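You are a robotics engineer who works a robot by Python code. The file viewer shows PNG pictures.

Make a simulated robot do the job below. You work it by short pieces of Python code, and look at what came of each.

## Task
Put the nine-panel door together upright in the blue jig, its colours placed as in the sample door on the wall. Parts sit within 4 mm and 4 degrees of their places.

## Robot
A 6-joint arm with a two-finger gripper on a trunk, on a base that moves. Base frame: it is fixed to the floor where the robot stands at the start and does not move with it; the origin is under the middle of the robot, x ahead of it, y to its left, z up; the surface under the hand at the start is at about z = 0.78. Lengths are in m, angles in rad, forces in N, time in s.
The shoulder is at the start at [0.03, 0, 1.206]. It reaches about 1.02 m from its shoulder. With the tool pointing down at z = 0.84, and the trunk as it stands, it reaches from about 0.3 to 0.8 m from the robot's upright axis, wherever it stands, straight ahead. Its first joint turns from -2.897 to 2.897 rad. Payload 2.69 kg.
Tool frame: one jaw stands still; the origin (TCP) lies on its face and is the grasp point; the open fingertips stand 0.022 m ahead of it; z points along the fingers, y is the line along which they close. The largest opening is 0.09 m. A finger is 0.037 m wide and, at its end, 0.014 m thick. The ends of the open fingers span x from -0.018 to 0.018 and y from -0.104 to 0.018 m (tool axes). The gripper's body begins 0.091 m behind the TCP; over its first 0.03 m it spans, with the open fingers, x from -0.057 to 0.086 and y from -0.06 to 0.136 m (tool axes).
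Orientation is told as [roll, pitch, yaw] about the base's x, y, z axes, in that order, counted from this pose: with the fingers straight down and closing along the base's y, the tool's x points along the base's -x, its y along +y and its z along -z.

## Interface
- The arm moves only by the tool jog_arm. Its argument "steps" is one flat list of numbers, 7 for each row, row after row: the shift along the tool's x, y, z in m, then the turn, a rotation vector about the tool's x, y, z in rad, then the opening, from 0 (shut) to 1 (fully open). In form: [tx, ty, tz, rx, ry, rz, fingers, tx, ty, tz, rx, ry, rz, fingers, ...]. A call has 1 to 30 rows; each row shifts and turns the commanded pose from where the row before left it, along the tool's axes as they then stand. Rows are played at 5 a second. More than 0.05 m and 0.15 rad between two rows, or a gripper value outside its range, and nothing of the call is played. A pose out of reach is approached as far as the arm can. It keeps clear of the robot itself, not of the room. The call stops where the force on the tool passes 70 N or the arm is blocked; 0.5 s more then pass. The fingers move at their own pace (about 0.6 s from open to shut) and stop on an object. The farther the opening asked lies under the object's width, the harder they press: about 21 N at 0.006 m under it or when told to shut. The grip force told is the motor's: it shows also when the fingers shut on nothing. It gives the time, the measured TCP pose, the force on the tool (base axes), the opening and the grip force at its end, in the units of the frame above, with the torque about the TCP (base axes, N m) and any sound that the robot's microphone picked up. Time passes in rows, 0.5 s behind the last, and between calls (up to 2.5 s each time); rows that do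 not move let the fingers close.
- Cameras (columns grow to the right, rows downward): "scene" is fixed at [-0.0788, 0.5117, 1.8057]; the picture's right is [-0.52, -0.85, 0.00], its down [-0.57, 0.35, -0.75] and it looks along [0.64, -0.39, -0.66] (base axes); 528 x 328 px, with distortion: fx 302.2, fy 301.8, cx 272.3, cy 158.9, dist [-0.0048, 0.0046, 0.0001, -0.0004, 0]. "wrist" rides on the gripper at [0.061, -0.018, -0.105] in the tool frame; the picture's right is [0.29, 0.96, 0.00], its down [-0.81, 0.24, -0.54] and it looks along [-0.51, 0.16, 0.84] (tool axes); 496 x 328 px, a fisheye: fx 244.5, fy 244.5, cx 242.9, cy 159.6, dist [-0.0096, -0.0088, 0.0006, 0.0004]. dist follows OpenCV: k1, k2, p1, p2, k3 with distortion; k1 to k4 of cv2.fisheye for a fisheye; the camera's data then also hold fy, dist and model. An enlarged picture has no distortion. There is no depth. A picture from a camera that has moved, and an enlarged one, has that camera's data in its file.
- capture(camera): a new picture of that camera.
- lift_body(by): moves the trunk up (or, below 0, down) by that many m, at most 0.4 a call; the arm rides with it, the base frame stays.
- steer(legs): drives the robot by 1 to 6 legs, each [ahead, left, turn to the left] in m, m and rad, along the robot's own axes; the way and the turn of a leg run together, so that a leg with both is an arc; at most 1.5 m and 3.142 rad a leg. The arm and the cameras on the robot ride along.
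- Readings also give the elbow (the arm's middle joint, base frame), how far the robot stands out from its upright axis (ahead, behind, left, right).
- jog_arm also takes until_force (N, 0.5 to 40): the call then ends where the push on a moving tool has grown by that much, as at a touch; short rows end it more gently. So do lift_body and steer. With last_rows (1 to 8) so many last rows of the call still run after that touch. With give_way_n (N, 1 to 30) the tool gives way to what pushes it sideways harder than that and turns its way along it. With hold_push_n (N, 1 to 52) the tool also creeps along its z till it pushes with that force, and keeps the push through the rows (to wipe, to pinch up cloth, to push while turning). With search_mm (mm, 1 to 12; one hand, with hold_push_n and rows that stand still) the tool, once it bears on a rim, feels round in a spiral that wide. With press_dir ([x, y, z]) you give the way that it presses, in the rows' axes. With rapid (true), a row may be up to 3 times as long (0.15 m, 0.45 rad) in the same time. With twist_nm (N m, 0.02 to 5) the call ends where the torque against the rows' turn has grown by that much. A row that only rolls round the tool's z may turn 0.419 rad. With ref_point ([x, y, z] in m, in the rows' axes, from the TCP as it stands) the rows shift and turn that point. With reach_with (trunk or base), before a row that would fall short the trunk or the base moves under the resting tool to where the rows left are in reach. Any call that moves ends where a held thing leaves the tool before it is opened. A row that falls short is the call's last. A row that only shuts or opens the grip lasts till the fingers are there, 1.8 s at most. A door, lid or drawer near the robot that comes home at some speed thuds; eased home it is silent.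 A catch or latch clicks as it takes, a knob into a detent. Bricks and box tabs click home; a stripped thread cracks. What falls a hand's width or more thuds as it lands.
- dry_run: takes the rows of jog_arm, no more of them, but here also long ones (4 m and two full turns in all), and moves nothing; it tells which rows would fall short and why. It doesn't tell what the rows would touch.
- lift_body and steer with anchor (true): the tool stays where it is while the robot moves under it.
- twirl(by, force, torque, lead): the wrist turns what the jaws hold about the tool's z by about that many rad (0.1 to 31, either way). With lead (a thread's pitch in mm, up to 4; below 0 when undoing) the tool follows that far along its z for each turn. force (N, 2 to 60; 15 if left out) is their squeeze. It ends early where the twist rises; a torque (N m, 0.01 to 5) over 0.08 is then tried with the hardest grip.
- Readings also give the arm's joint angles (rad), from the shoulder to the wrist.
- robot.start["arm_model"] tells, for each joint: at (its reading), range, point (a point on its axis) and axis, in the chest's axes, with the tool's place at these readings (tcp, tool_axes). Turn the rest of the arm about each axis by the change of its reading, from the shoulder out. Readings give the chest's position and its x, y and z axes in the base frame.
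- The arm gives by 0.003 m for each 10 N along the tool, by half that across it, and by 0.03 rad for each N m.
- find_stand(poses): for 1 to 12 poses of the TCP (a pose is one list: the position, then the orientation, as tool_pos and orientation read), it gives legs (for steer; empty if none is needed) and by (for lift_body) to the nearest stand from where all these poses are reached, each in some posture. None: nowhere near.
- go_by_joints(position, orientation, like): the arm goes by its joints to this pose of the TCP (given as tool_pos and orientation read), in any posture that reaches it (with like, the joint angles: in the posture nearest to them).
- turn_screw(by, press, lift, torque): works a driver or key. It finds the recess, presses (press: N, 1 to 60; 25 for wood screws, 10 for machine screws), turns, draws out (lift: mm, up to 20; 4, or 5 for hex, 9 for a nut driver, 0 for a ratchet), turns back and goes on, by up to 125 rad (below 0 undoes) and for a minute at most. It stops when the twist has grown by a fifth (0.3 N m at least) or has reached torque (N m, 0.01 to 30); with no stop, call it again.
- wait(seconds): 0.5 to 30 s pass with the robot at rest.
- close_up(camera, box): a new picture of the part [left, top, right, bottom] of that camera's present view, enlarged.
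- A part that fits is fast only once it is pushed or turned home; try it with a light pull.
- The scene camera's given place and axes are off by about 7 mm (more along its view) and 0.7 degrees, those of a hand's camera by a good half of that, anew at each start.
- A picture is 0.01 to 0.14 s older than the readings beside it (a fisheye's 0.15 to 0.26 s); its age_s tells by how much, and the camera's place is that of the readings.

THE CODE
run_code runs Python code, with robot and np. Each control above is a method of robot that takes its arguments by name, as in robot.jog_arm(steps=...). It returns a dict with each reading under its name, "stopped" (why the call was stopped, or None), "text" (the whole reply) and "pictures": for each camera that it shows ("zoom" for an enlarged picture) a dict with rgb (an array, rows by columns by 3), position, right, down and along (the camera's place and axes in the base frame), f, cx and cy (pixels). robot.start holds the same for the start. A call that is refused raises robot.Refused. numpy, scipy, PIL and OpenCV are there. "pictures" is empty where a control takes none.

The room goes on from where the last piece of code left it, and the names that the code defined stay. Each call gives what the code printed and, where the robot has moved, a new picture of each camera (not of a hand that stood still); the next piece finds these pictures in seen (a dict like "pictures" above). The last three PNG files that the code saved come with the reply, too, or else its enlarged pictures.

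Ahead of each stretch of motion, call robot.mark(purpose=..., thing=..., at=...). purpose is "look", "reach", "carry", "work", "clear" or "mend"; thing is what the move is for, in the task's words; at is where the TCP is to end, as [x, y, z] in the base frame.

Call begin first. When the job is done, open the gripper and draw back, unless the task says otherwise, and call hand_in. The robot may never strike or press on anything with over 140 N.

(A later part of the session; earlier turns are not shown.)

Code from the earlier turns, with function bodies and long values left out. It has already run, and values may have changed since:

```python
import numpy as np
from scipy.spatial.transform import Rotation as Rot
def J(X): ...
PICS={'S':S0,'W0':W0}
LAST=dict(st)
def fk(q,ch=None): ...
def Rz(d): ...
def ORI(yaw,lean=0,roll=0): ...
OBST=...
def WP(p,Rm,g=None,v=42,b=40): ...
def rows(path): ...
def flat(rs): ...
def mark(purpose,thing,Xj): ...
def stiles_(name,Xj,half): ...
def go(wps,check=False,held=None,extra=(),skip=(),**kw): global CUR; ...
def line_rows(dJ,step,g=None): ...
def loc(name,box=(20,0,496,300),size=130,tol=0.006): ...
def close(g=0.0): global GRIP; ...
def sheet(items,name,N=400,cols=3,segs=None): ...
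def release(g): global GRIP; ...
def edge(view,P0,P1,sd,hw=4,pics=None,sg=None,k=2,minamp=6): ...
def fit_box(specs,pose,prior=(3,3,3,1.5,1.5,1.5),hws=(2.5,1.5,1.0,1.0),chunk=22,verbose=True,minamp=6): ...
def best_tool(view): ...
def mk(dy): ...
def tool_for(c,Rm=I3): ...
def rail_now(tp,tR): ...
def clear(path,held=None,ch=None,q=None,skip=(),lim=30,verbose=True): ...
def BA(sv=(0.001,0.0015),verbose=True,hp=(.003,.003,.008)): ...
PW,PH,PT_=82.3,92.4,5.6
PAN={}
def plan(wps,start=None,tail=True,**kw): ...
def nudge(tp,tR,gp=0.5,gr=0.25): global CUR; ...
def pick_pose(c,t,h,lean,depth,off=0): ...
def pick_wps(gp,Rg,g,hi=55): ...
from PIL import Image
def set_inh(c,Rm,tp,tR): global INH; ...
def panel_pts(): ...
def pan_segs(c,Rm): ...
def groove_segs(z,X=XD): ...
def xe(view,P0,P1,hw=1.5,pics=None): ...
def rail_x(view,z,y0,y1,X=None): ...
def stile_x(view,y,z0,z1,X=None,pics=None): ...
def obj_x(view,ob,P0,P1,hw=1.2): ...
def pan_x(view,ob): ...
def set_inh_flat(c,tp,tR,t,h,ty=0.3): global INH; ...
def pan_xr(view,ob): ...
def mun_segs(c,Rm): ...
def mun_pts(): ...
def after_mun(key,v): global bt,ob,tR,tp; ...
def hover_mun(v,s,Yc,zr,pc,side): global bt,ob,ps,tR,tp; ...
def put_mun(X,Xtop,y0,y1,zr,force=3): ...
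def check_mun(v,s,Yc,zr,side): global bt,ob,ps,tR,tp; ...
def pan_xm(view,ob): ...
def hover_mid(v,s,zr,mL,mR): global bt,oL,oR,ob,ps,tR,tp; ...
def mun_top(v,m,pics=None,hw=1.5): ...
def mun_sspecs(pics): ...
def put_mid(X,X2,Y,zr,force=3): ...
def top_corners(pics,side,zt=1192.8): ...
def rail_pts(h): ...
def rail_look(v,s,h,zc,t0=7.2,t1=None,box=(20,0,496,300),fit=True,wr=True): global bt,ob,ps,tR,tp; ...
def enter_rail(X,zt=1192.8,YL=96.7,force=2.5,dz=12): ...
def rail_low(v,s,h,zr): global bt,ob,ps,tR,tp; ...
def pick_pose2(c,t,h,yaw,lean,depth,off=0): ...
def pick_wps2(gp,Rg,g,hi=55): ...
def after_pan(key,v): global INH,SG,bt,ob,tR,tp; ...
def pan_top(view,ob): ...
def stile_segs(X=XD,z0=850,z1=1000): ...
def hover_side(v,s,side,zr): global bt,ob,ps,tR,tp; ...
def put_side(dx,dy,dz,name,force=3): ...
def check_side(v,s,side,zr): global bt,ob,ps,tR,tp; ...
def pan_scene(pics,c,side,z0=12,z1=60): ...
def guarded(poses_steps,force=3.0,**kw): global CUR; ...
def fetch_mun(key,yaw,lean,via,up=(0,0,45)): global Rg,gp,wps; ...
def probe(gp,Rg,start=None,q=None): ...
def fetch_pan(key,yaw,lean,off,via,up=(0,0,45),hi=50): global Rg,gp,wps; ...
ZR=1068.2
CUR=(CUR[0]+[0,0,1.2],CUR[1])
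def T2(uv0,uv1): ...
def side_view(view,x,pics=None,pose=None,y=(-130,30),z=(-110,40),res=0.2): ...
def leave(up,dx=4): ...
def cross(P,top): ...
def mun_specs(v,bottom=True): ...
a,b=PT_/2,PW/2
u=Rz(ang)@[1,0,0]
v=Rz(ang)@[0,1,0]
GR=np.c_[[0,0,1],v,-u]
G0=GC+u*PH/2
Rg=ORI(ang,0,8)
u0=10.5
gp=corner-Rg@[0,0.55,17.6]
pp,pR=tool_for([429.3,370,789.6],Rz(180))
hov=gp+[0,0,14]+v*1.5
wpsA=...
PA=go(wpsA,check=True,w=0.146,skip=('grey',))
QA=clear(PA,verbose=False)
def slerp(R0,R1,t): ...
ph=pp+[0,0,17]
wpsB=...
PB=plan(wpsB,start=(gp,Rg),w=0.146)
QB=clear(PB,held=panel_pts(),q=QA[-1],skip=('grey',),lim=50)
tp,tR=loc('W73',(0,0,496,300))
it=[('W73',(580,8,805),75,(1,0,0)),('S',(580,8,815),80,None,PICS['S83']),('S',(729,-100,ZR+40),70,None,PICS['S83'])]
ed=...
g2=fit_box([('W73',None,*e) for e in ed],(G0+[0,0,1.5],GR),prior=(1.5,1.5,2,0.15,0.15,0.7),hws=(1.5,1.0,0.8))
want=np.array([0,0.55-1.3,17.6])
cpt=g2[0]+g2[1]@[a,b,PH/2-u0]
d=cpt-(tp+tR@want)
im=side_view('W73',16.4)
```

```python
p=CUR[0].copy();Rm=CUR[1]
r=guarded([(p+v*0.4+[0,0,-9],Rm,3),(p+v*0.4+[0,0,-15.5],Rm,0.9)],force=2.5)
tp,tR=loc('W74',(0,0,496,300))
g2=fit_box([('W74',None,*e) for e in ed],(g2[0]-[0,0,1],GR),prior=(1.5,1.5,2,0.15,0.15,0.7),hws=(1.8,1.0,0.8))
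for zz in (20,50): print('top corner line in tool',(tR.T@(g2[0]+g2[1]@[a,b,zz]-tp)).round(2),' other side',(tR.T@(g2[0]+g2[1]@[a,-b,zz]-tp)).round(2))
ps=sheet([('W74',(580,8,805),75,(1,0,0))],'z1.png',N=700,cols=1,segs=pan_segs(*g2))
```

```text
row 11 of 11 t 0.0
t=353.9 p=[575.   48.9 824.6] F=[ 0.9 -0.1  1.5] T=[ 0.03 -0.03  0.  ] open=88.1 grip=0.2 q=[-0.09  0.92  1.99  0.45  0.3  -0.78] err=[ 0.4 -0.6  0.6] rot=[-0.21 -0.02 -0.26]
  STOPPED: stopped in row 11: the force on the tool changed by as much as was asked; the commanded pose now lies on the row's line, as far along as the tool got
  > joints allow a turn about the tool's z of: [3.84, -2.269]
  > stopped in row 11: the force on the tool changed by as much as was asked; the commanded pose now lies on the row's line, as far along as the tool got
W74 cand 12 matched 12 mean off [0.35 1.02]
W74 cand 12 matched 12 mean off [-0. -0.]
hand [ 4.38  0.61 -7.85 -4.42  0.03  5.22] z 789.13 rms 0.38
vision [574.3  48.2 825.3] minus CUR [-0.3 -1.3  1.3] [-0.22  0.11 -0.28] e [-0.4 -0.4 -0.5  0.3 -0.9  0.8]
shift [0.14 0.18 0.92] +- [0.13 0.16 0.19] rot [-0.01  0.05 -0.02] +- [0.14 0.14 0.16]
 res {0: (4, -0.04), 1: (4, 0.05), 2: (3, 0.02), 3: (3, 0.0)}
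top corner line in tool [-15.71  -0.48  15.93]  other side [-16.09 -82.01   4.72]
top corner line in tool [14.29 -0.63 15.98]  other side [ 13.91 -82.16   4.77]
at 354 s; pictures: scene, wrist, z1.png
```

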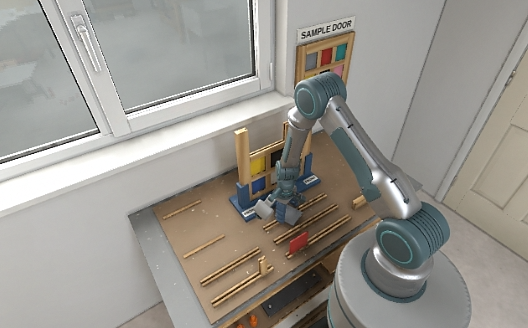

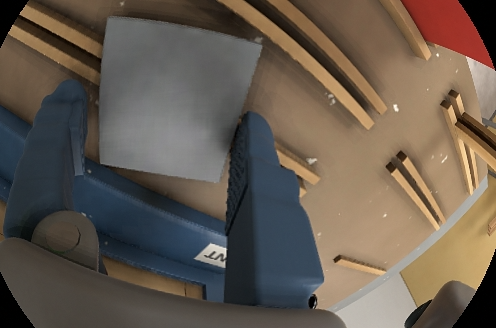

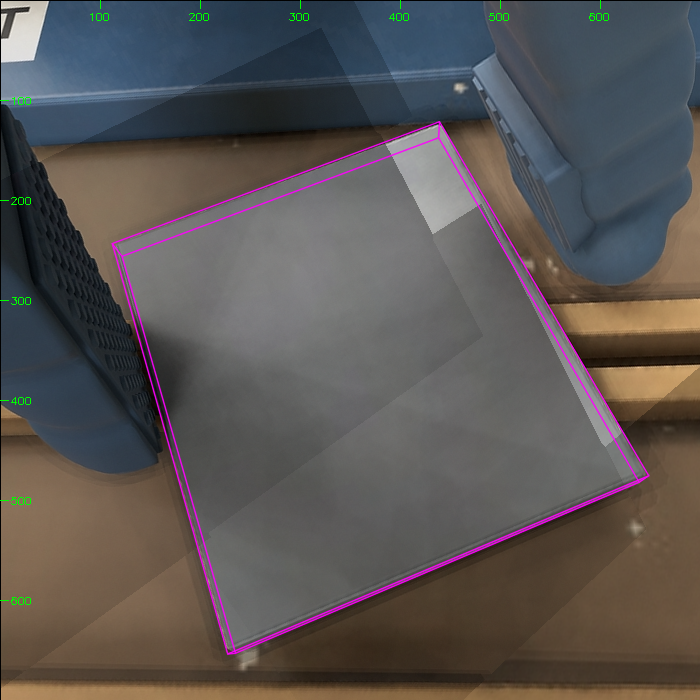

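```python
r=close()
p=CUR[0].copy();Rm=CUR[1]
assert r['opening']>0.07
r=go([WP(p+[0,0,4],Rm,v=3,b=1),WP(p+[0,0,18],Rm,v=7)])
tp,tR=loc('W75',(0,0,496,300));bt=best_tool('W75')
g2=fit_box([('W75',None,*e) for e in ed],(g2[0]+v*1+[0,0,17],GR),prior=(2,2,2.5,1.5,1.5,1.5),hws=(2.5,1.8,1.0,0.8))
for zz in (20,50): print('top corner line in tool',(tR.T@(g2[0]+g2[1]@[a,b,zz]-tp)).round(2),' other side',(tR.T@(g2[0]+g2[1]@[a,-b,zz]-tp)).round(2))
stiles_('S84',(580,8,820),90)
ps=sheet([('W75',(580,8,822),75,(1,0,0)),('S',(580,8,825),80,None,PICS['S84'])],'z1.png',N=700,cols=2,segs=pan_segs(*g2))
```

```text
t=354.9 p=[574.9  49.4 825. ] F=[-0.3  0.2  0.7] T=[-0.06 -0.01  0.03] open=79.4 grip=20.5 q=[-0.09  0.92  1.99  0.46  0.3  -0.78] err=[ 0.4 -0.1  1. ] rot=[-0.14 -0.05 -0.2 ]
  > mean force: [-0.06, -0.16, 0.95]
  > joints allow a turn about the tool's z of: [3.84, -2.269]
t=356.1 p=[574.4  48.6 843.3] F=[-0.2 -0.2 -0.3] T=[ 0.01 -0.01  0.  ] open=79.4 grip=20.9 q=[-0.09  0.88  2.01  0.43  0.32 -0.76] err=[-0.2 -0.9  1.3] rot=[ 0.02  0.01 -0.2 ]
  > joints allow a turn about the tool's z of: [3.665, -2.269]
W75 cand 13 matched 13 mean off [-1.24  3.28]
W75 cand 14 matched 14 mean off [-0.03  0.04]
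hand [ 4.37  0.61 -7.83 -4.41  0.03  5.17] z 789.17 rms 0.38
vision [574.4  48.3 841.8] minus CUR [-0.2 -1.2 -0.2] [-0.04 -0.04 -0.16] e [ 0.8  0.2 -2.2 -0.9 -0.9 -0.8]
cam [574.4  48.3 841.8] read [574.2  48.  844.1]
shift [ 0.08  0.59 -0.61] +- [0.12 0.15 0.22] rot [ 0.48  0.53 -0.09] +- [0.48 0.37 0.17]
 res {0: (4, 0.03), 1: (4, -0.01), 2: (3, -0.01), 3: (3, 0.0)}
top corner line in tool [-15.96   1.01  15.77]  other side [-16.06 -80.62   5.3 ]
top corner line in tool [14.04  1.   15.59]  other side [ 13.94 -80.63   5.12]
at 356 s; pictures: scene, wrist, z1.png
```

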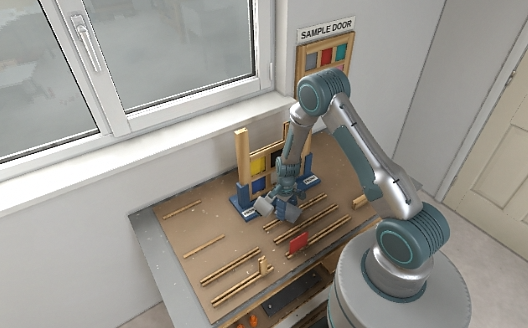

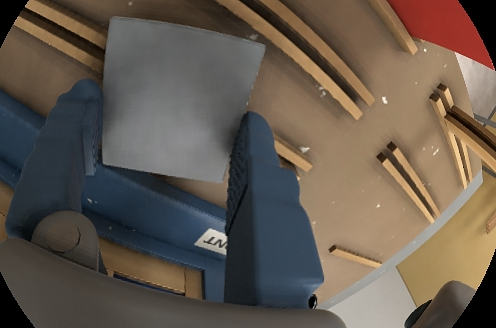

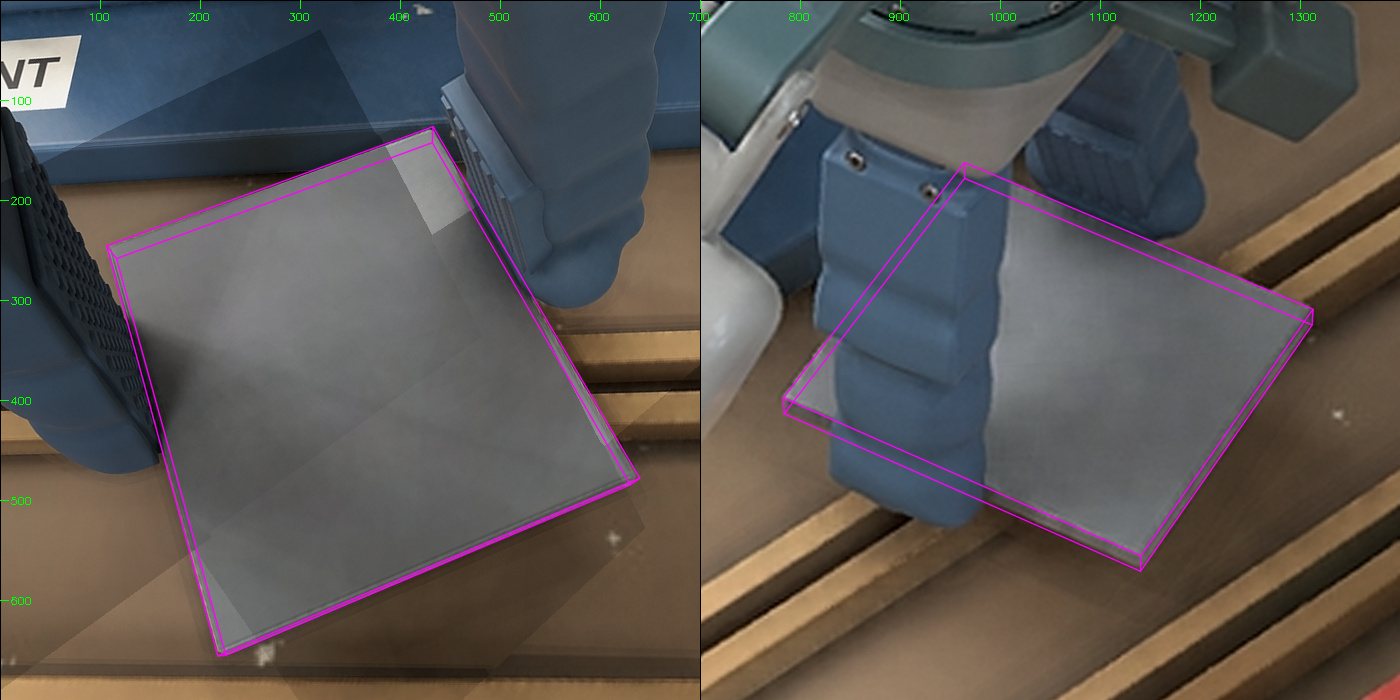

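```python
set_inh(g2[0]+tR[:,2]*1.1,g2[1],tp,tR)
nudge(*bt,0.5,0.3)
OBST.pop('grey',None)
pp,pR=tool_for([429.3,370,789.6],Rz(180));ph=pp+[0,0,18];p0,R0_=CUR;print(ph)
wpsB=[WP(p0+[-5,10,70],R0_,v=30,b=30),WP([520,170,1000],slerp(R0_,pR,0.33),b=70),WP([450,320,985],slerp(R0_,pR,0.72),b=60),WP(ph+[0,3,50],pR,b=30),WP(ph+[0,0,7],pR,v=16,b=4),WP(ph,pR,v=5)]
PB=go(wpsB,check=True,held=panel_pts(),w=0.14)
rs=rows(PB)+line_rows((0,0,0),1)[:0]
print(robot.dry_run(steps=flat(rs))['text'])
PD=[PB[0],PB[8],PB[16],PB[-1],(pp+[0,0,-2],pR,0),(pp+[-40,0,0],pR,0)]
print(robot.dry_run(steps=flat(rows(PD)))['text'])
Image.fromarray(seen['scene']['rgb'][:10,:10]).save('z1.png')
```

```text
INH [-35.99 -40.15  14.53]
[409.9931 331.9772 843.6656]
rows 28
ikerr 0.0001 qmin [-1.46  0.59  1.93 -1.61  0.33 -0.75] qmax [-0.08  1.44  2.12  0.42  1.58  0.38] dq 0.24 {('held', 'jigbase'): (21, 0), ('held', 'bench'): (19, 27)}
every row is in reach
every row is in reach
at 356 s; pictures: scene, wrist, z1.png
```

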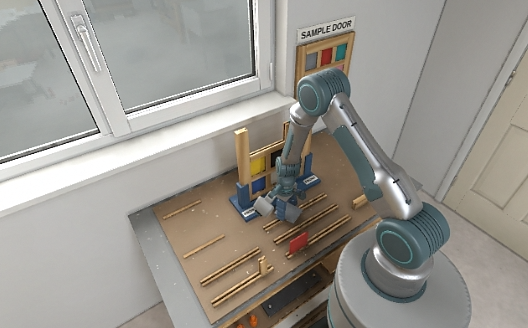

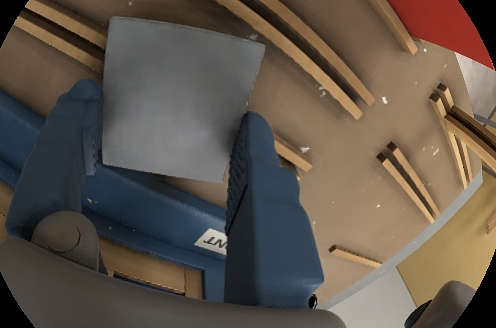

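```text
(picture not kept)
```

```python
mark('mend','grey panel',pp)
r=go(wpsB,w=0.14)
tp,tR=loc('W76',(0,0,496,300));bt=best_tool('W76')
ob=rail_now(*bt);print('panel',ob[0].round(2),np.degrees(Rot.from_matrix(ob[1]@Rz(180)).as_rotvec()).round(2))
stiles_('S85',(429,370,830),90)
rack=[((429.3+x,195,801.6),(429.3+x,435,801.6)) for x in (-11.5,-3.7,3.7,11.5)]
it=[('W76',(429,370,835),75),('S',(429,370,830),80,None,PICS['S85'])]
ps=sheet(it,'z1.png',N=700,cols=2);ps=sheet(it,'z2.png',N=700,cols=2,segs=pan_segs(*rail_now(tp,tR))+rack)
```

```text
t=362.5 p=[409.4 331.7 843.2] F=[ 0.4  0.1 -0.2] T=[ 0.02 -0.02 -0.01] open=79.4 grip=20.7 q=[-1.47  1.44  1.94 -1.61  1.58  0.24] err=[-0.6 -0.3 -0.5] rot=[ 0.08 -0.11  0.12]
  > joints allow a turn about the tool's z of: [2.618, -3.142]
W76 cand 13 matched 13 mean off [ 1.92 -1.19]
W76 cand 13 matched 13 mean off [-0.03  0.02]
hand [ 4.36  0.65 -7.89 -4.4   0.07  5.09] z 789.27 rms 0.38
vision [409.1 333.1 843.7] minus CUR [-0.8  1.1  0. ] [ 0.08 -0.16  0.1 ] e [-0.3 -0.1 -0.9 -1.1 -0.2  1.1]
cam [409.1 333.1 843.7] read [408.6 332.2 843.7]
panel [428.17 370.76 807.7 ] [ 0.08 -0.13  0.11]
at 363 s; pictures: scene, wrist, z1.png, z2.png
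```

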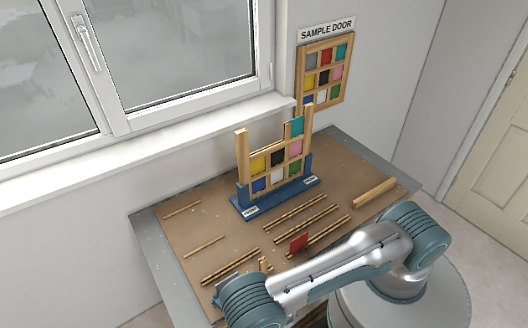

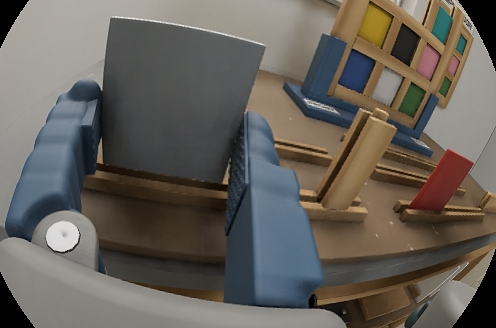

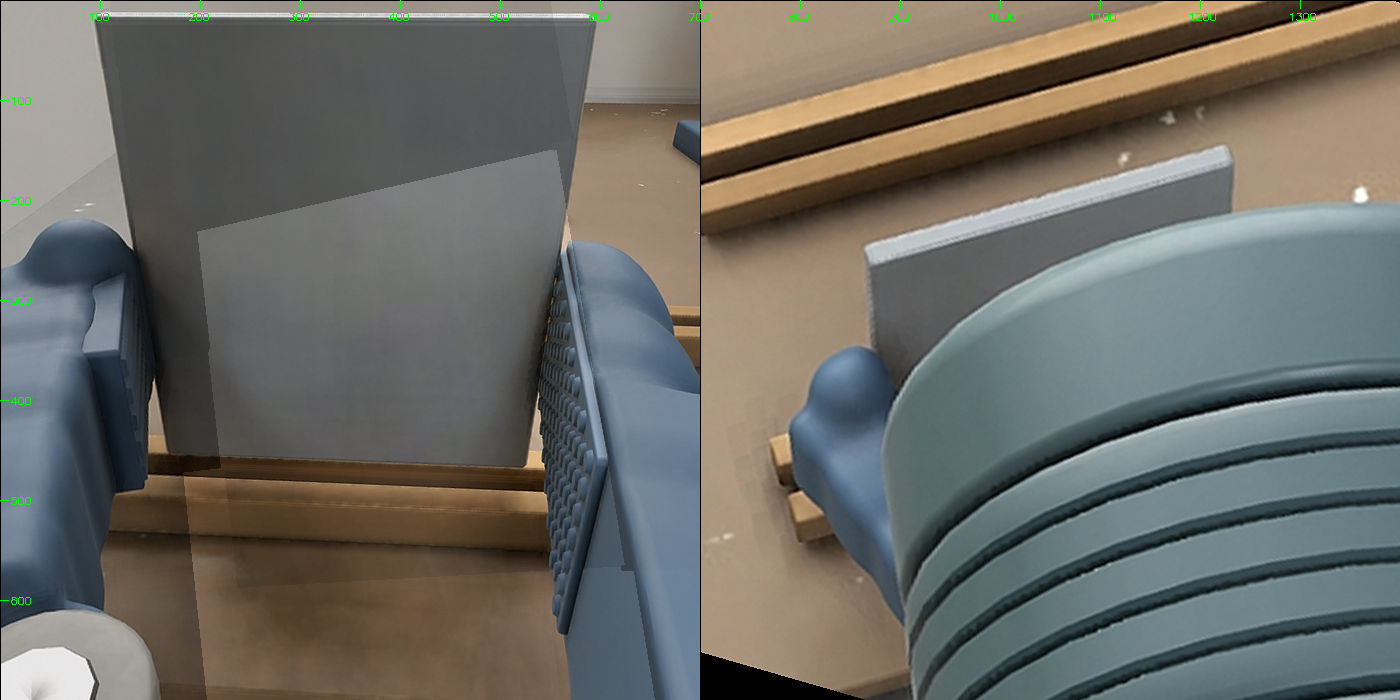

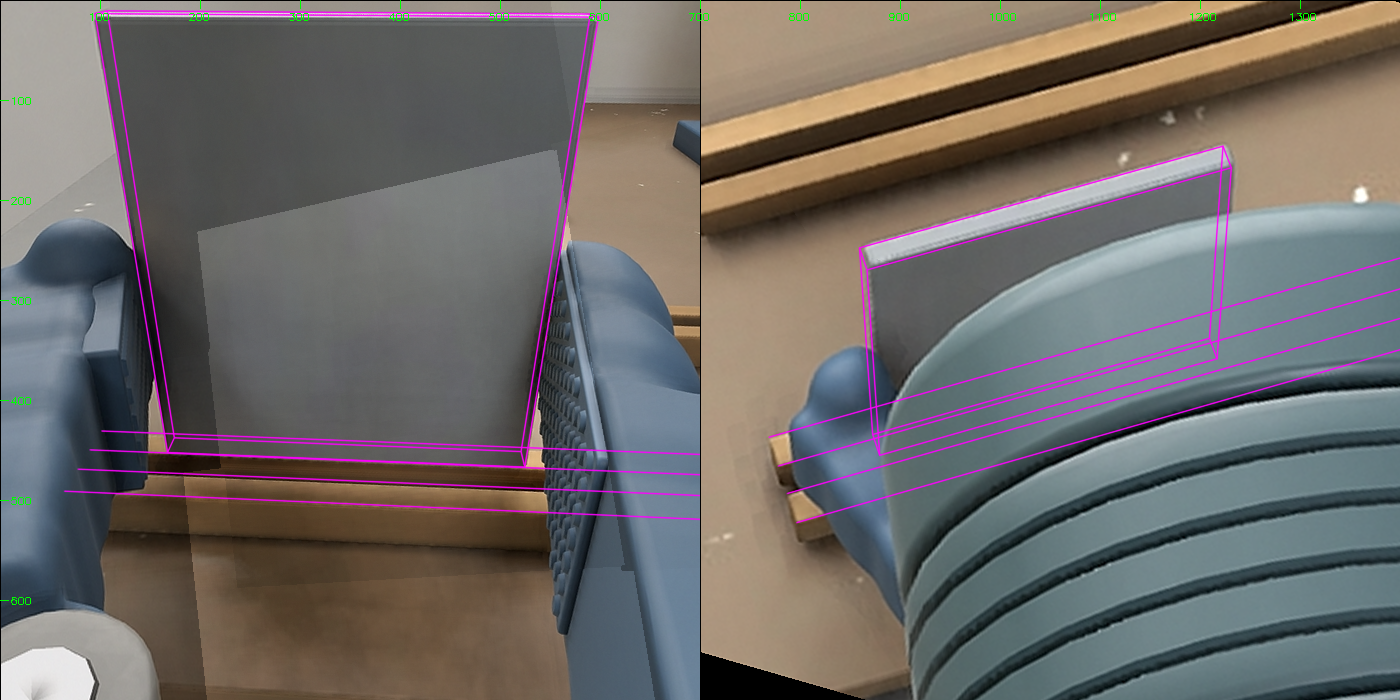

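```python
for y0,y1 in ((335,360),(380,405),(270,295)):
    print('wrist rack',y0,[edge('W76',(429.3+x,y0,801.6),(429.3+x,y1,801.6),(1,0,0),hw=3,k=2) for x in (-11.5,-3.7,3.7)],'foot',edge('W76',(417.8,y0,789.6),(417.8,y1,789.6),(1,0,0),hw=3,k=1))
o=rail_now(tp,tR);print('wrist panel',o[0].round(2),(o[0]+o[1]@[0,0,PH]).round(2))
for y0,y1 in ((-38,-10),(10,38)):
    print('scene top',[edge('S',o[0]+o[1]@[x,y0,PH-z_],o[0]+o[1]@[x,y1,PH-z_],(1,0,0),hw=2,k=2,pics=PICS['S85']) for x,z_ in ((-2.8,0.4),(2.8,0.4))])
print('scene rack',[edge('S',(429.3+x,330,801.6),(429.3+x,410,801.6),(1,0,0),hw=2,pics=PICS['S82'],k=2) for x in (-11.5,-3.7,3.7,11.5)])
print('red top in the scene (ref)',[edge('S',PAN['red']+[x,-35,PH-.4],PAN['red']+[x,35,PH-.4],(1,0,0),hw=2,k=2,pics=PICS['S82']) for x in (2.8,-2.8)])
Image.fromarray(seen['scene']['rgb'][:10,:10]).save('z1.png')
```

```text
wrist rack 335 [[(-0.7, 14), (-0.3, -13)], [(-1.05, -71), (-0.55, 15)], [(-0.75, 22), (-0.1, -17)]] foot [(0.35, 12)]
wrist rack 380 [[(-0.3, -7)], [(-1.05, -66), (-0.5, 13)], [(-0.6, 22), (-0.1, -9)]] foot [(0.3, 12)]
wrist rack 270 [[], [], []] foot []
wrist panel [428.49 371.23 807.72] [428.23 371.09 900.12]
scene top [[(-0.6, 11), (0.45, -69)], [(0.9, 73)]]
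scene top [[(-0.65, 11), (0.45, -65)], [(0.85, 61)]]
scene rack [[(-0.25, 45)], [(-1.45, 21), (-0.5, -162)], [(-0.35, 75)], [(-1.5, 12), (-0.55, -88)]]
red top in the scene (ref) [[(-0.1, -32)], [(0.25, 32), (1.6, 17)]]
at 363 s; pictures: z1.png
```

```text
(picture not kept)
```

```python
p=CUR[0].copy();Rm=CUR[1]
r=guarded([(p+[0,0,-4],Rm,2),(p+[0,0,-9],Rm,1.3),(p+[0,0,-16],Rm,2.4),(p+[0,0,-19],Rm,1.0)],force=2.5)
tp,tR=loc('W77',(0,0,496,300));bt=best_tool('W77')
ob=rail_now(tp,tR)
ed2=[((a-.5,b,50),(a-.5,b,PH-3)),((a-.5,-b,50),(a-.5,-b,PH-3)),((-a+.5,-b+3,PH),(-a+.5,b-3,PH))]
print('panel',ob[0].round(2),np.degrees(Rot.from_matrix(ob[1]@Rz(180)).as_rotvec()).round(2))
stiles_('S86',(429,370,830),90)
it=[('W77',(429,370,830),75),('S',(429,370,830),80,None,PICS['S86'])]
ps=sheet(it,'z1.png',N=700,cols=2,segs=pan_segs(*ob))
```

```text
row 8 of 12 t 0.0
t=364.6 p=[409.6 331.  835.7] F=[0.8 0.3 0.1] T=[ 0.01 -0.02 -0.01] open=79.4 grip=20.4 q=[-1.47  1.46  1.92 -1.61  1.58  0.24] err=[-0.4 -0.9  3.4] rot=[ 0.08 -0.18  0.06]
  STOPPED: stopped in row 8: the force on the tool changed by as much as was asked; the commanded pose now lies on the row's line, as far along as the tool got
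  > joints allow a turn about the tool's z of: [2.618, -3.142]
  > stopped in row 8: the force on the tool changed by as much as was asked; the commanded pose now lies on the row's line, as far along as the tool got
W77 cand 14 matched 13 mean off [ 1.66 -0.37]
W77 cand 13 matched 13 mean off [ 0.04 -0.03]
hand [ 4.38  0.63 -7.84 -4.41  0.03  5.14] z 789.18 rms 0.38
vision [409.9 332.  836.3] minus CUR [-0.1  0.   4. ] [ 0.09 -0.18  0.04] e [-0.  -1.2 -0.3  0.7  1.2  1. ]
cam [409.9 332.  836.3] read [408.8 331.6 836.2]
panel [429.26 370.08 800.37] [ 0.09 -0.18  0.04]
at 365 s; pictures: scene, wrist, z1.png
```

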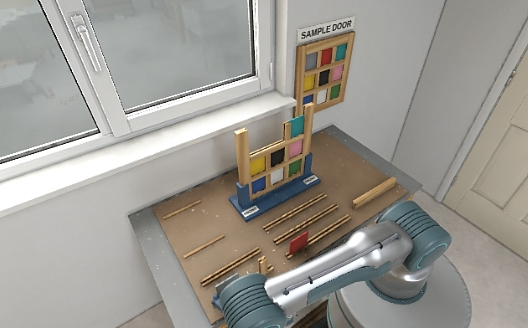

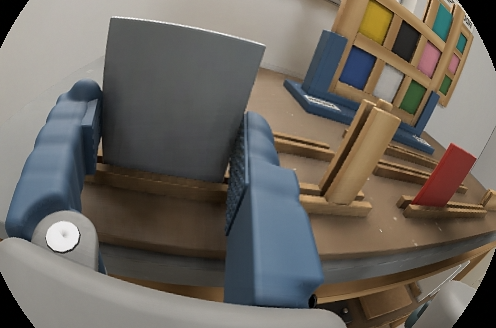

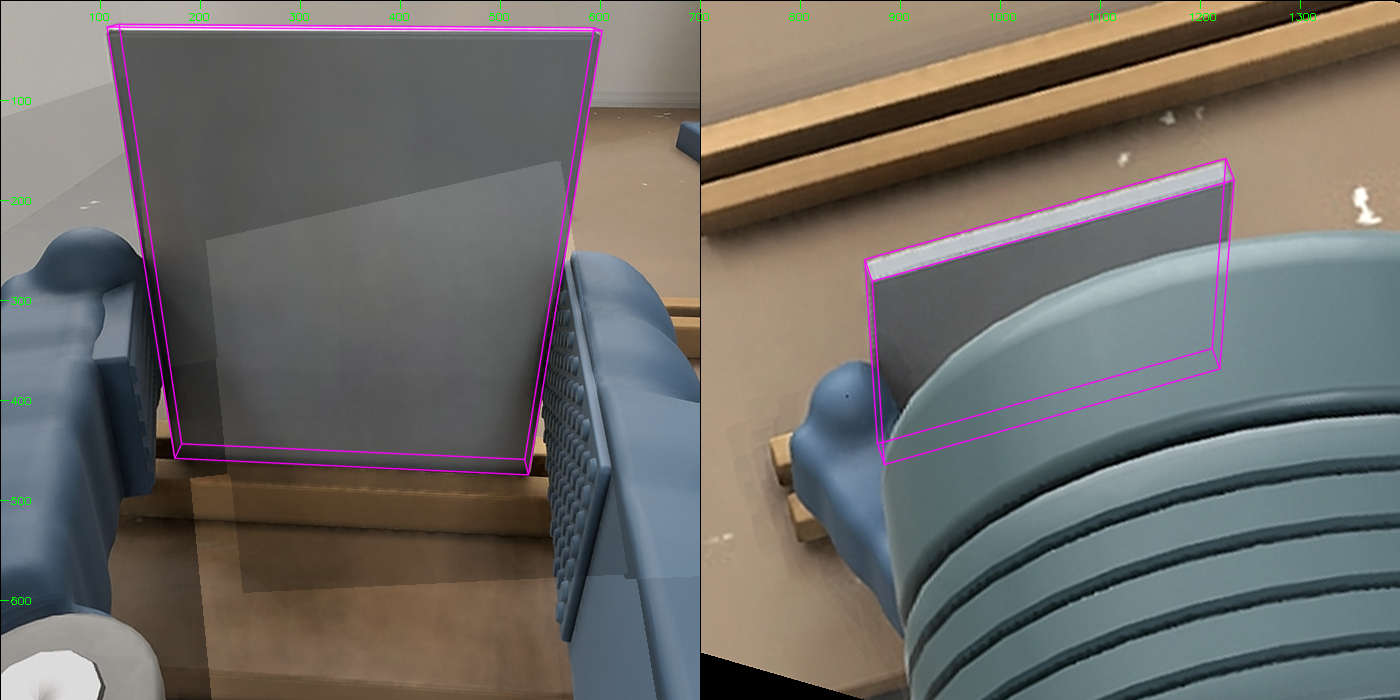

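```python
CUR=(np.array([CUR[0][0],CUR[0][1],835.5]),CUR[1])
p=CUR[0].copy();Rm=CUR[1]
r=guarded([(p+[-0.9,0,0.6],Rm,0.6),(p+[-0.9,0,-3],Rm,1.0),(p+[-0.9,0,-7.5],Rm,1.5),(p+[-0.9,0,-11.5],Rm,0.8)],force=2.5)
tp,tR=loc('W78',(0,0,496,300));bt=best_tool('W78')
ob=rail_now(tp,tR)
print('panel',ob[0].round(2),np.degrees(Rot.from_matrix(ob[1]@Rz(180)).as_rotvec()).round(2))
stiles_('S87',(429,370,830),90)
it=[('W78',(429,370,830),75),('S',(429,370,830),80,None,PICS['S87'])]
ps=sheet(it,'z1.png',N=700,cols=2,segs=pan_segs(*ob))
```

```text
row 5 of 14 t 0.0
t=366.1 p=[409.3 331.3 835.9] F=[ 0.4 -0.2  0.1] T=[ 0.04 -0.06 -0.02] open=79.4 grip=20.5 q=[-1.47  1.46  1.92 -1.61  1.58  0.24] err=[ 0.2 -0.7  1.6] rot=[ 0.14 -0.17 -0.05]
  STOPPED: stopped in row 5: the force on the tool changed by as much as was asked; the commanded pose now lies on the row's line, as far along as the tool got
  > joints allow a turn about the tool's z of: [2.618, -3.142]
  > stopped in row 5: the force on the tool changed by as much as was asked; the commanded pose now lies on the row's line, as far along as the tool got
W78 cand 12 matched 11 mean off [1.61 0.29]
W78 cand 11 matched 11 mean off [-0.  0.]
hand [ 4.39  0.62 -7.82 -4.41  0.01  5.18] z 789.15 rms 0.37
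vision [409.4 332.3 836.7] minus CUR [0.3 0.3 2.4] [ 0.13 -0.21  0.01] e [-0.3 -0.9 -0.3  0.7  0.7 -0.7]
cam [409.4 332.3 836.7] read [408.6 331.8 836.4]
panel [428.81 370.41 800.8 ] [ 0.13 -0.21  0.01]
at 366 s; pictures: scene, wrist, z1.png
```

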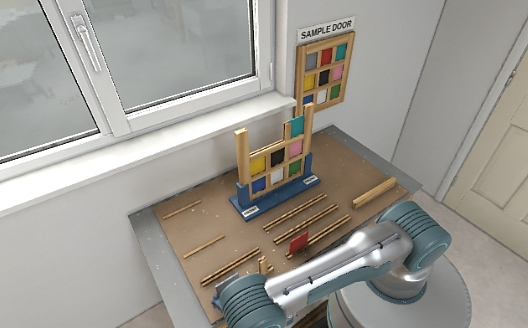

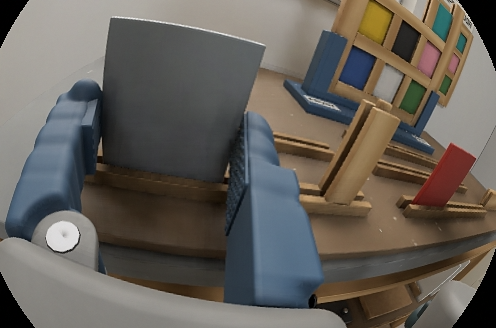

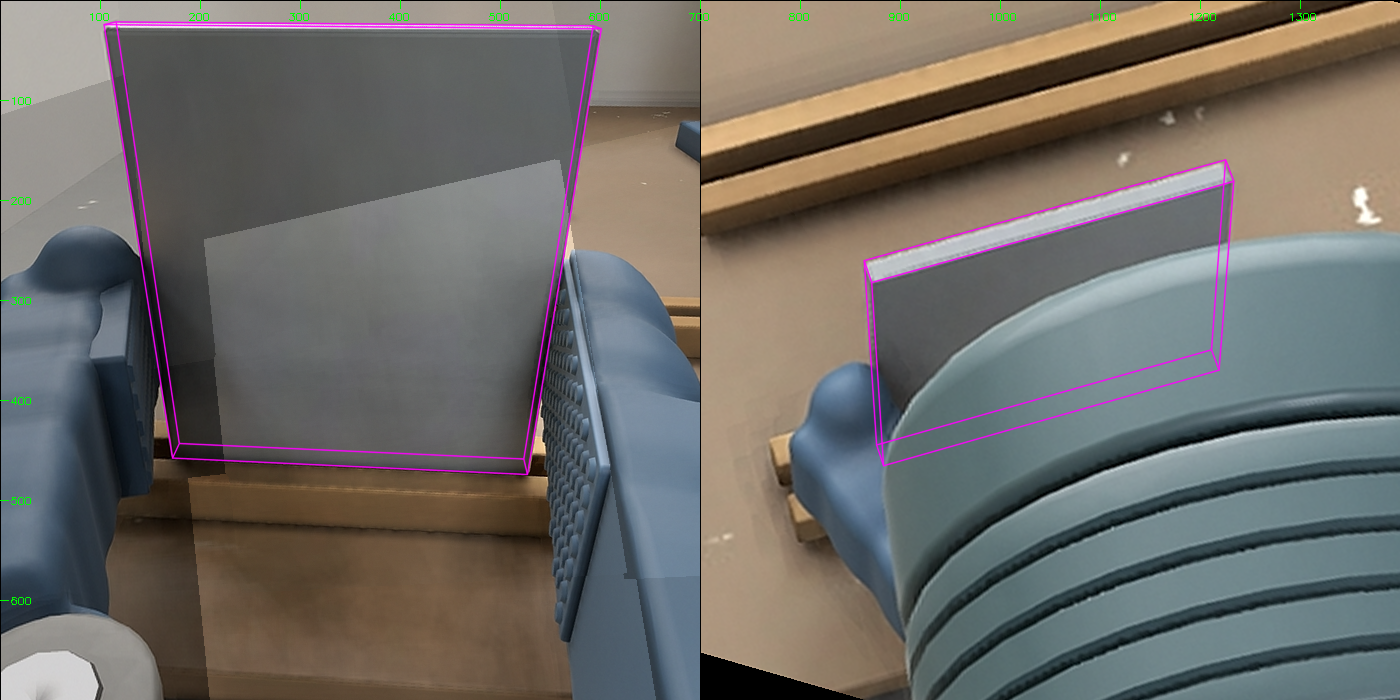

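```python
it=[('W78',(428,409,802),10),('W78',(428,370,802),10),('W78',(428,331,802),10),('W76',(428,409,805),10),('W76',(428,370,805),10),('W76',(428,331,805),10)]
ps=sheet(it,'z1.png',N=480)
im=np.array(Image.open('z1.png')).astype(float);Image.fromarray(np.clip((im/255)**0.6*300,0,255).astype(np.uint8)).save('z1.png')
for vw in ('W77','W78'):
    for y0,y1 in ((335,350),(360,380),(390,405)):
        print(vw,y0,edge(vw,(425.5,y0,801.6),(425.5,y1,801.6),(1,0,0),hw=3.5,k=4,minamp=4))
print('slot from above',[edge('W70',(429.3+x,345,801.6),(429.3+x,385,801.6),(1,0,0),hw=2.2,k=3) for x in (-11.5,-3.7,3.7,11.5)])
ps=sheet([('W70',(429.3,365,801.6),16,(0,1,0)),('W53',(429.3,350,801.6),16,(0,1,0))],'z2.png',N=600,cols=2)
```

```text
W77 335 [(-1.3, -15), (-0.85, 4), (-0.65, -5), (-0.2, 10)]
W77 360 [(-1.35, -8), (-0.7, -9), (-0.25, 12)]
W77 390 [(-0.75, -7), (-0.25, 6)]
W78 335 [(-1.65, 4), (-1.2, -24), (-0.75, 15), (-0.05, 11)]
W78 360 [(-1.2, -23), (-0.8, 15), (-0.05, 12)]
W78 390 [(-1.2, -10), (-0.8, 6), (-0.05, 7)]
slot from above [[(-1.65, -6), (0.15, 55), (0.8, 15)], [(0.2, -85), (0.6, 9)], [(-0.55, 35), (0.15, 58), (0.75, 20)], [(0.05, -82), (0.45, 12), (1.7, 9)]]
at 366 s; pictures: z1.png, z2.png
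```

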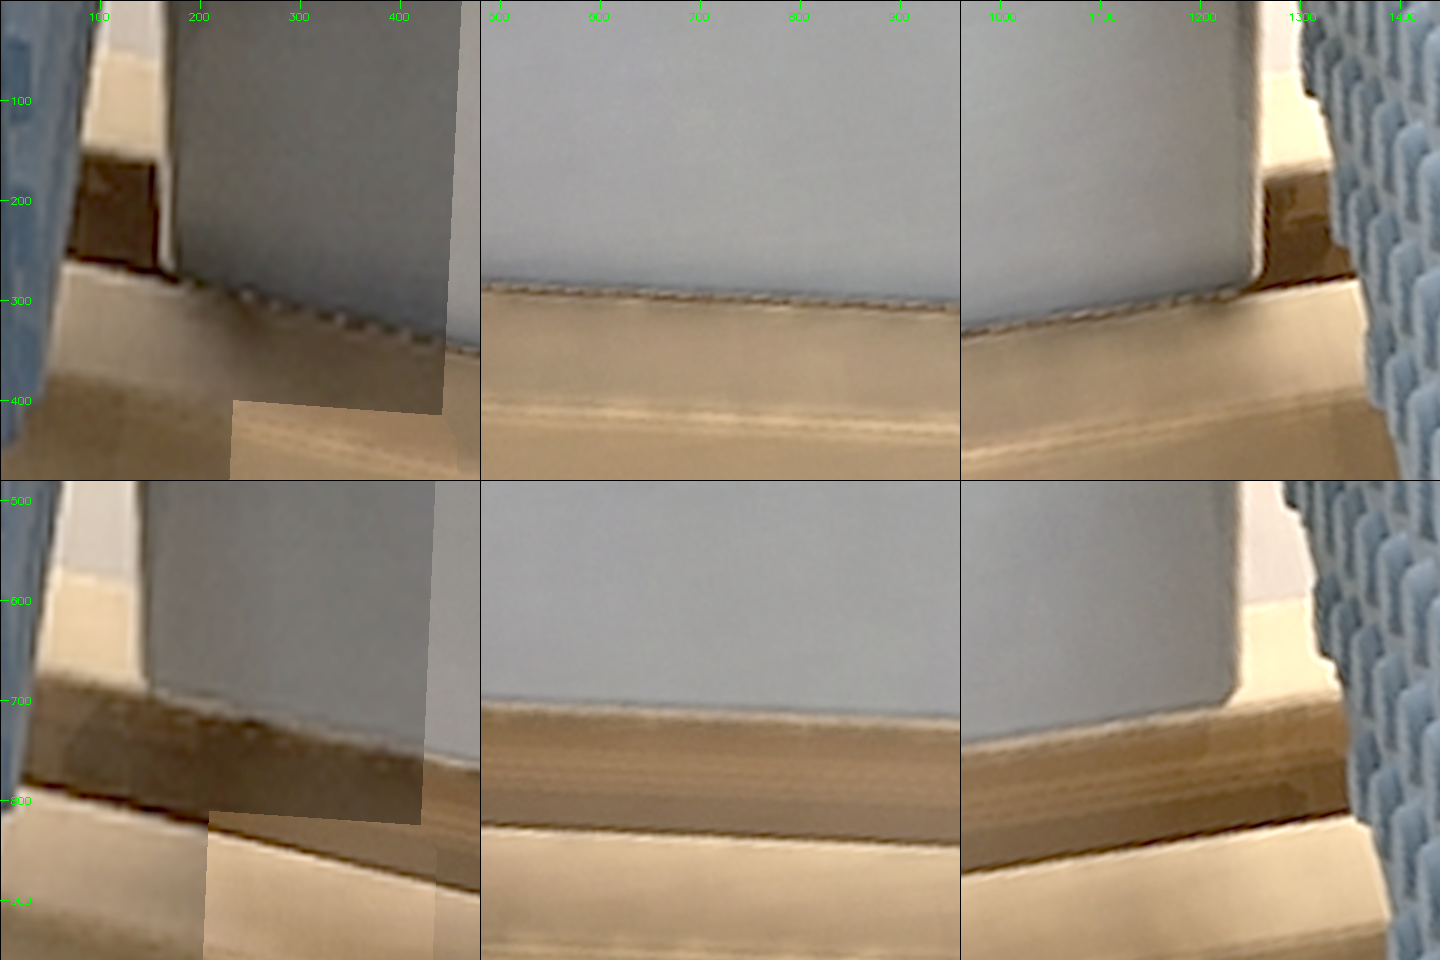

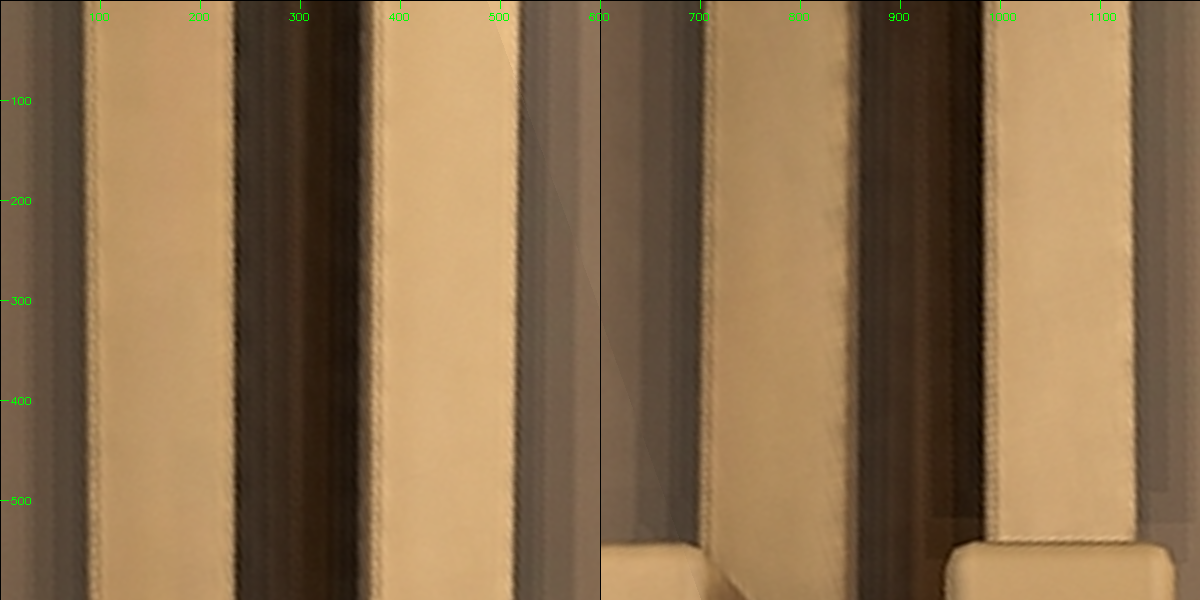

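```python
CUR=(np.array([CUR[0][0],CUR[0][1],835.5]),CUR[1])
p=CUR[0].copy();Rm=CUR[1]
r=guarded([(p+[1.4,0,0.4],Rm,0.7),(p+[1.4,0,-3],Rm,1.0),(p+[1.4,0,-7.5],Rm,1.5),(p+[1.4,0,-11.5],Rm,0.8)],force=2.5)
tp,tR=loc('W79',(0,0,496,300));bt=best_tool('W79')
ob=rail_now(tp,tR)
print('panel',ob[0].round(2),np.degrees(Rot.from_matrix(ob[1]@Rz(180)).as_rotvec()).round(2))
stiles_('S88',(429,370,830),90)
it=[('W79',(429,370,830),75),('S',(429,370,830),80,None,PICS['S88'])]
ps=sheet(it,'z1.png',N=700,cols=2,segs=pan_segs(*ob))
```

```text
row 10 of 14 t 0.0
t=368.6 p=[409.7 330.4 829.1] F=[-0.3  0.1  0.5] T=[ 0.04 -0.   -0.03] open=79.4 grip=20.9 q=[-1.46  1.48  1.91 -1.61  1.58  0.24] err=[-0.8 -1.5  1.1] rot=[ 0.05 -0.16  0.01]
  STOPPED: stopped in row 10: the force on the tool changed by as much as was asked; the commanded pose now lies on the row's line, as far along as the tool got
  > joints allow a turn about the tool's z of: [2.618, -3.142]
  > stopped in row 10: the force on the tool changed by as much as was asked; the commanded pose now lies on the row's line, as far along as the tool got
W79 cand 11 matched 11 mean off [ 2.04 -0.23]
W79 cand 12 matched 12 mean off [0.13 0.  ]
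hand [ 4.39  0.6  -7.75 -4.43  0.01  5.16] z 789.07 rms 0.37
vision [410.  332.  830.7] minus CUR [-0.5  0.   2.7] [ 0.07 -0.12  0.05] e [ 0.3 -1.1 -0.7 -0.8  1.6  0.3]
cam [410.  332.  830.7] read [408.9 331.  829.6]
panel [429.4  370.09 794.71] [ 0.07 -0.12  0.05]
at 369 s; pictures: scene, wrist, z1.png
```

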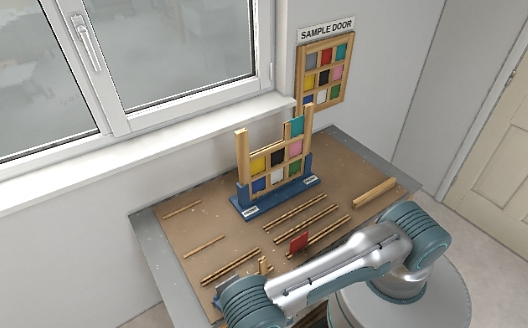

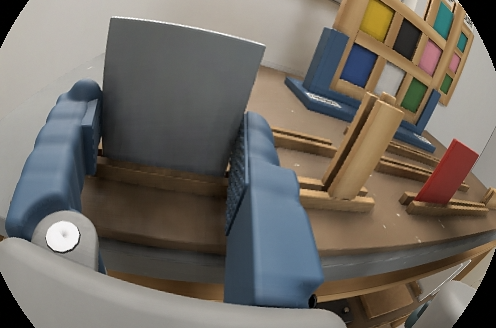

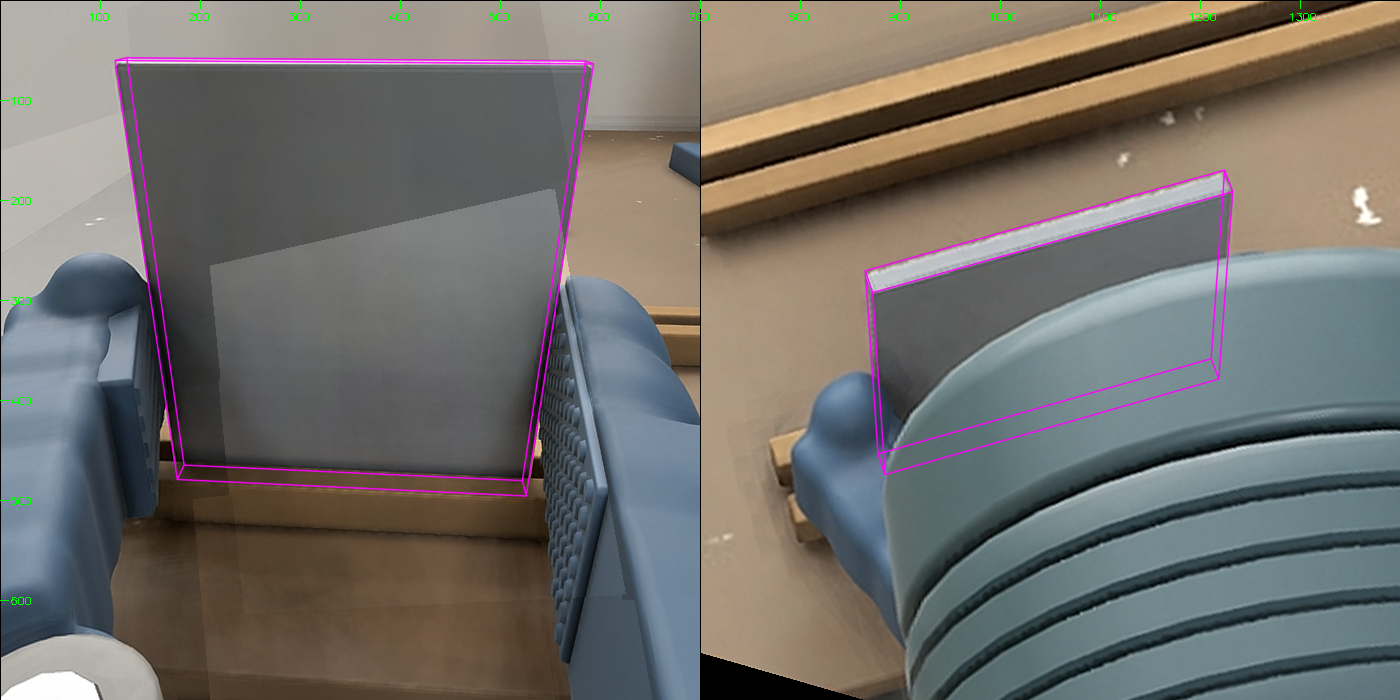

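```python
CUR=(np.array([CUR[0][0],CUR[0][1],829.2]),CUR[1])
p=CUR[0].copy();Rm=CUR[1]
r=guarded([(p+[0.2,0,-2],Rm,1.0),(p+[0.2,0,-6],Rm,0.8)],force=4.5)
tp,tR=loc('W80',(0,0,496,300));bt=best_tool('W80')
ob=rail_now(tp,tR)
print('panel',ob[0].round(2),np.degrees(Rot.from_matrix(ob[1]@Rz(180)).as_rotvec()).round(2))
stiles_('S89',(429,370,830),90)
it=[('W80',(429,370,830),75),('S',(429,370,830),80,None,PICS['S89'])]
ps=sheet(it,'z1.png',N=700,cols=2,segs=pan_segs(*ob))
```

```text
t=370.3 p=[409.5 330.8 825. ] F=[-0.9  0.8  2.2] T=[ 0.06 -0.01  0.07] open=79.4 grip=21.2 q=[-1.46  1.49  1.89 -1.61  1.58  0.25] err=[-1.2 -1.1  1.8] rot=[ 0.25 -0.24 -0.17]
  > joints allow a turn about the tool's z of: [2.618, -3.142]
W80 cand 14 matched 13 mean off [0.84 0.61]
W80 cand 14 matched 14 mean off [ 0.07 -0.03]
hand [ 4.39  0.57 -7.71 -4.46  0.    5.09] z 789.01 rms 0.37
vision [409.8 331.8 826. ] minus CUR [-0.9 -0.2  2.8] [ 0.13 -0.16  0.07] e [-0.4  0.1  0.5 -1.4  2.6 -1. ]
cam [409.8 331.8 826. ] read [408.8 331.4 825.5]
panel [429.2  369.94 790.05] [ 0.13 -0.16  0.07]
at 370 s; pictures: scene, wrist, z1.png
```

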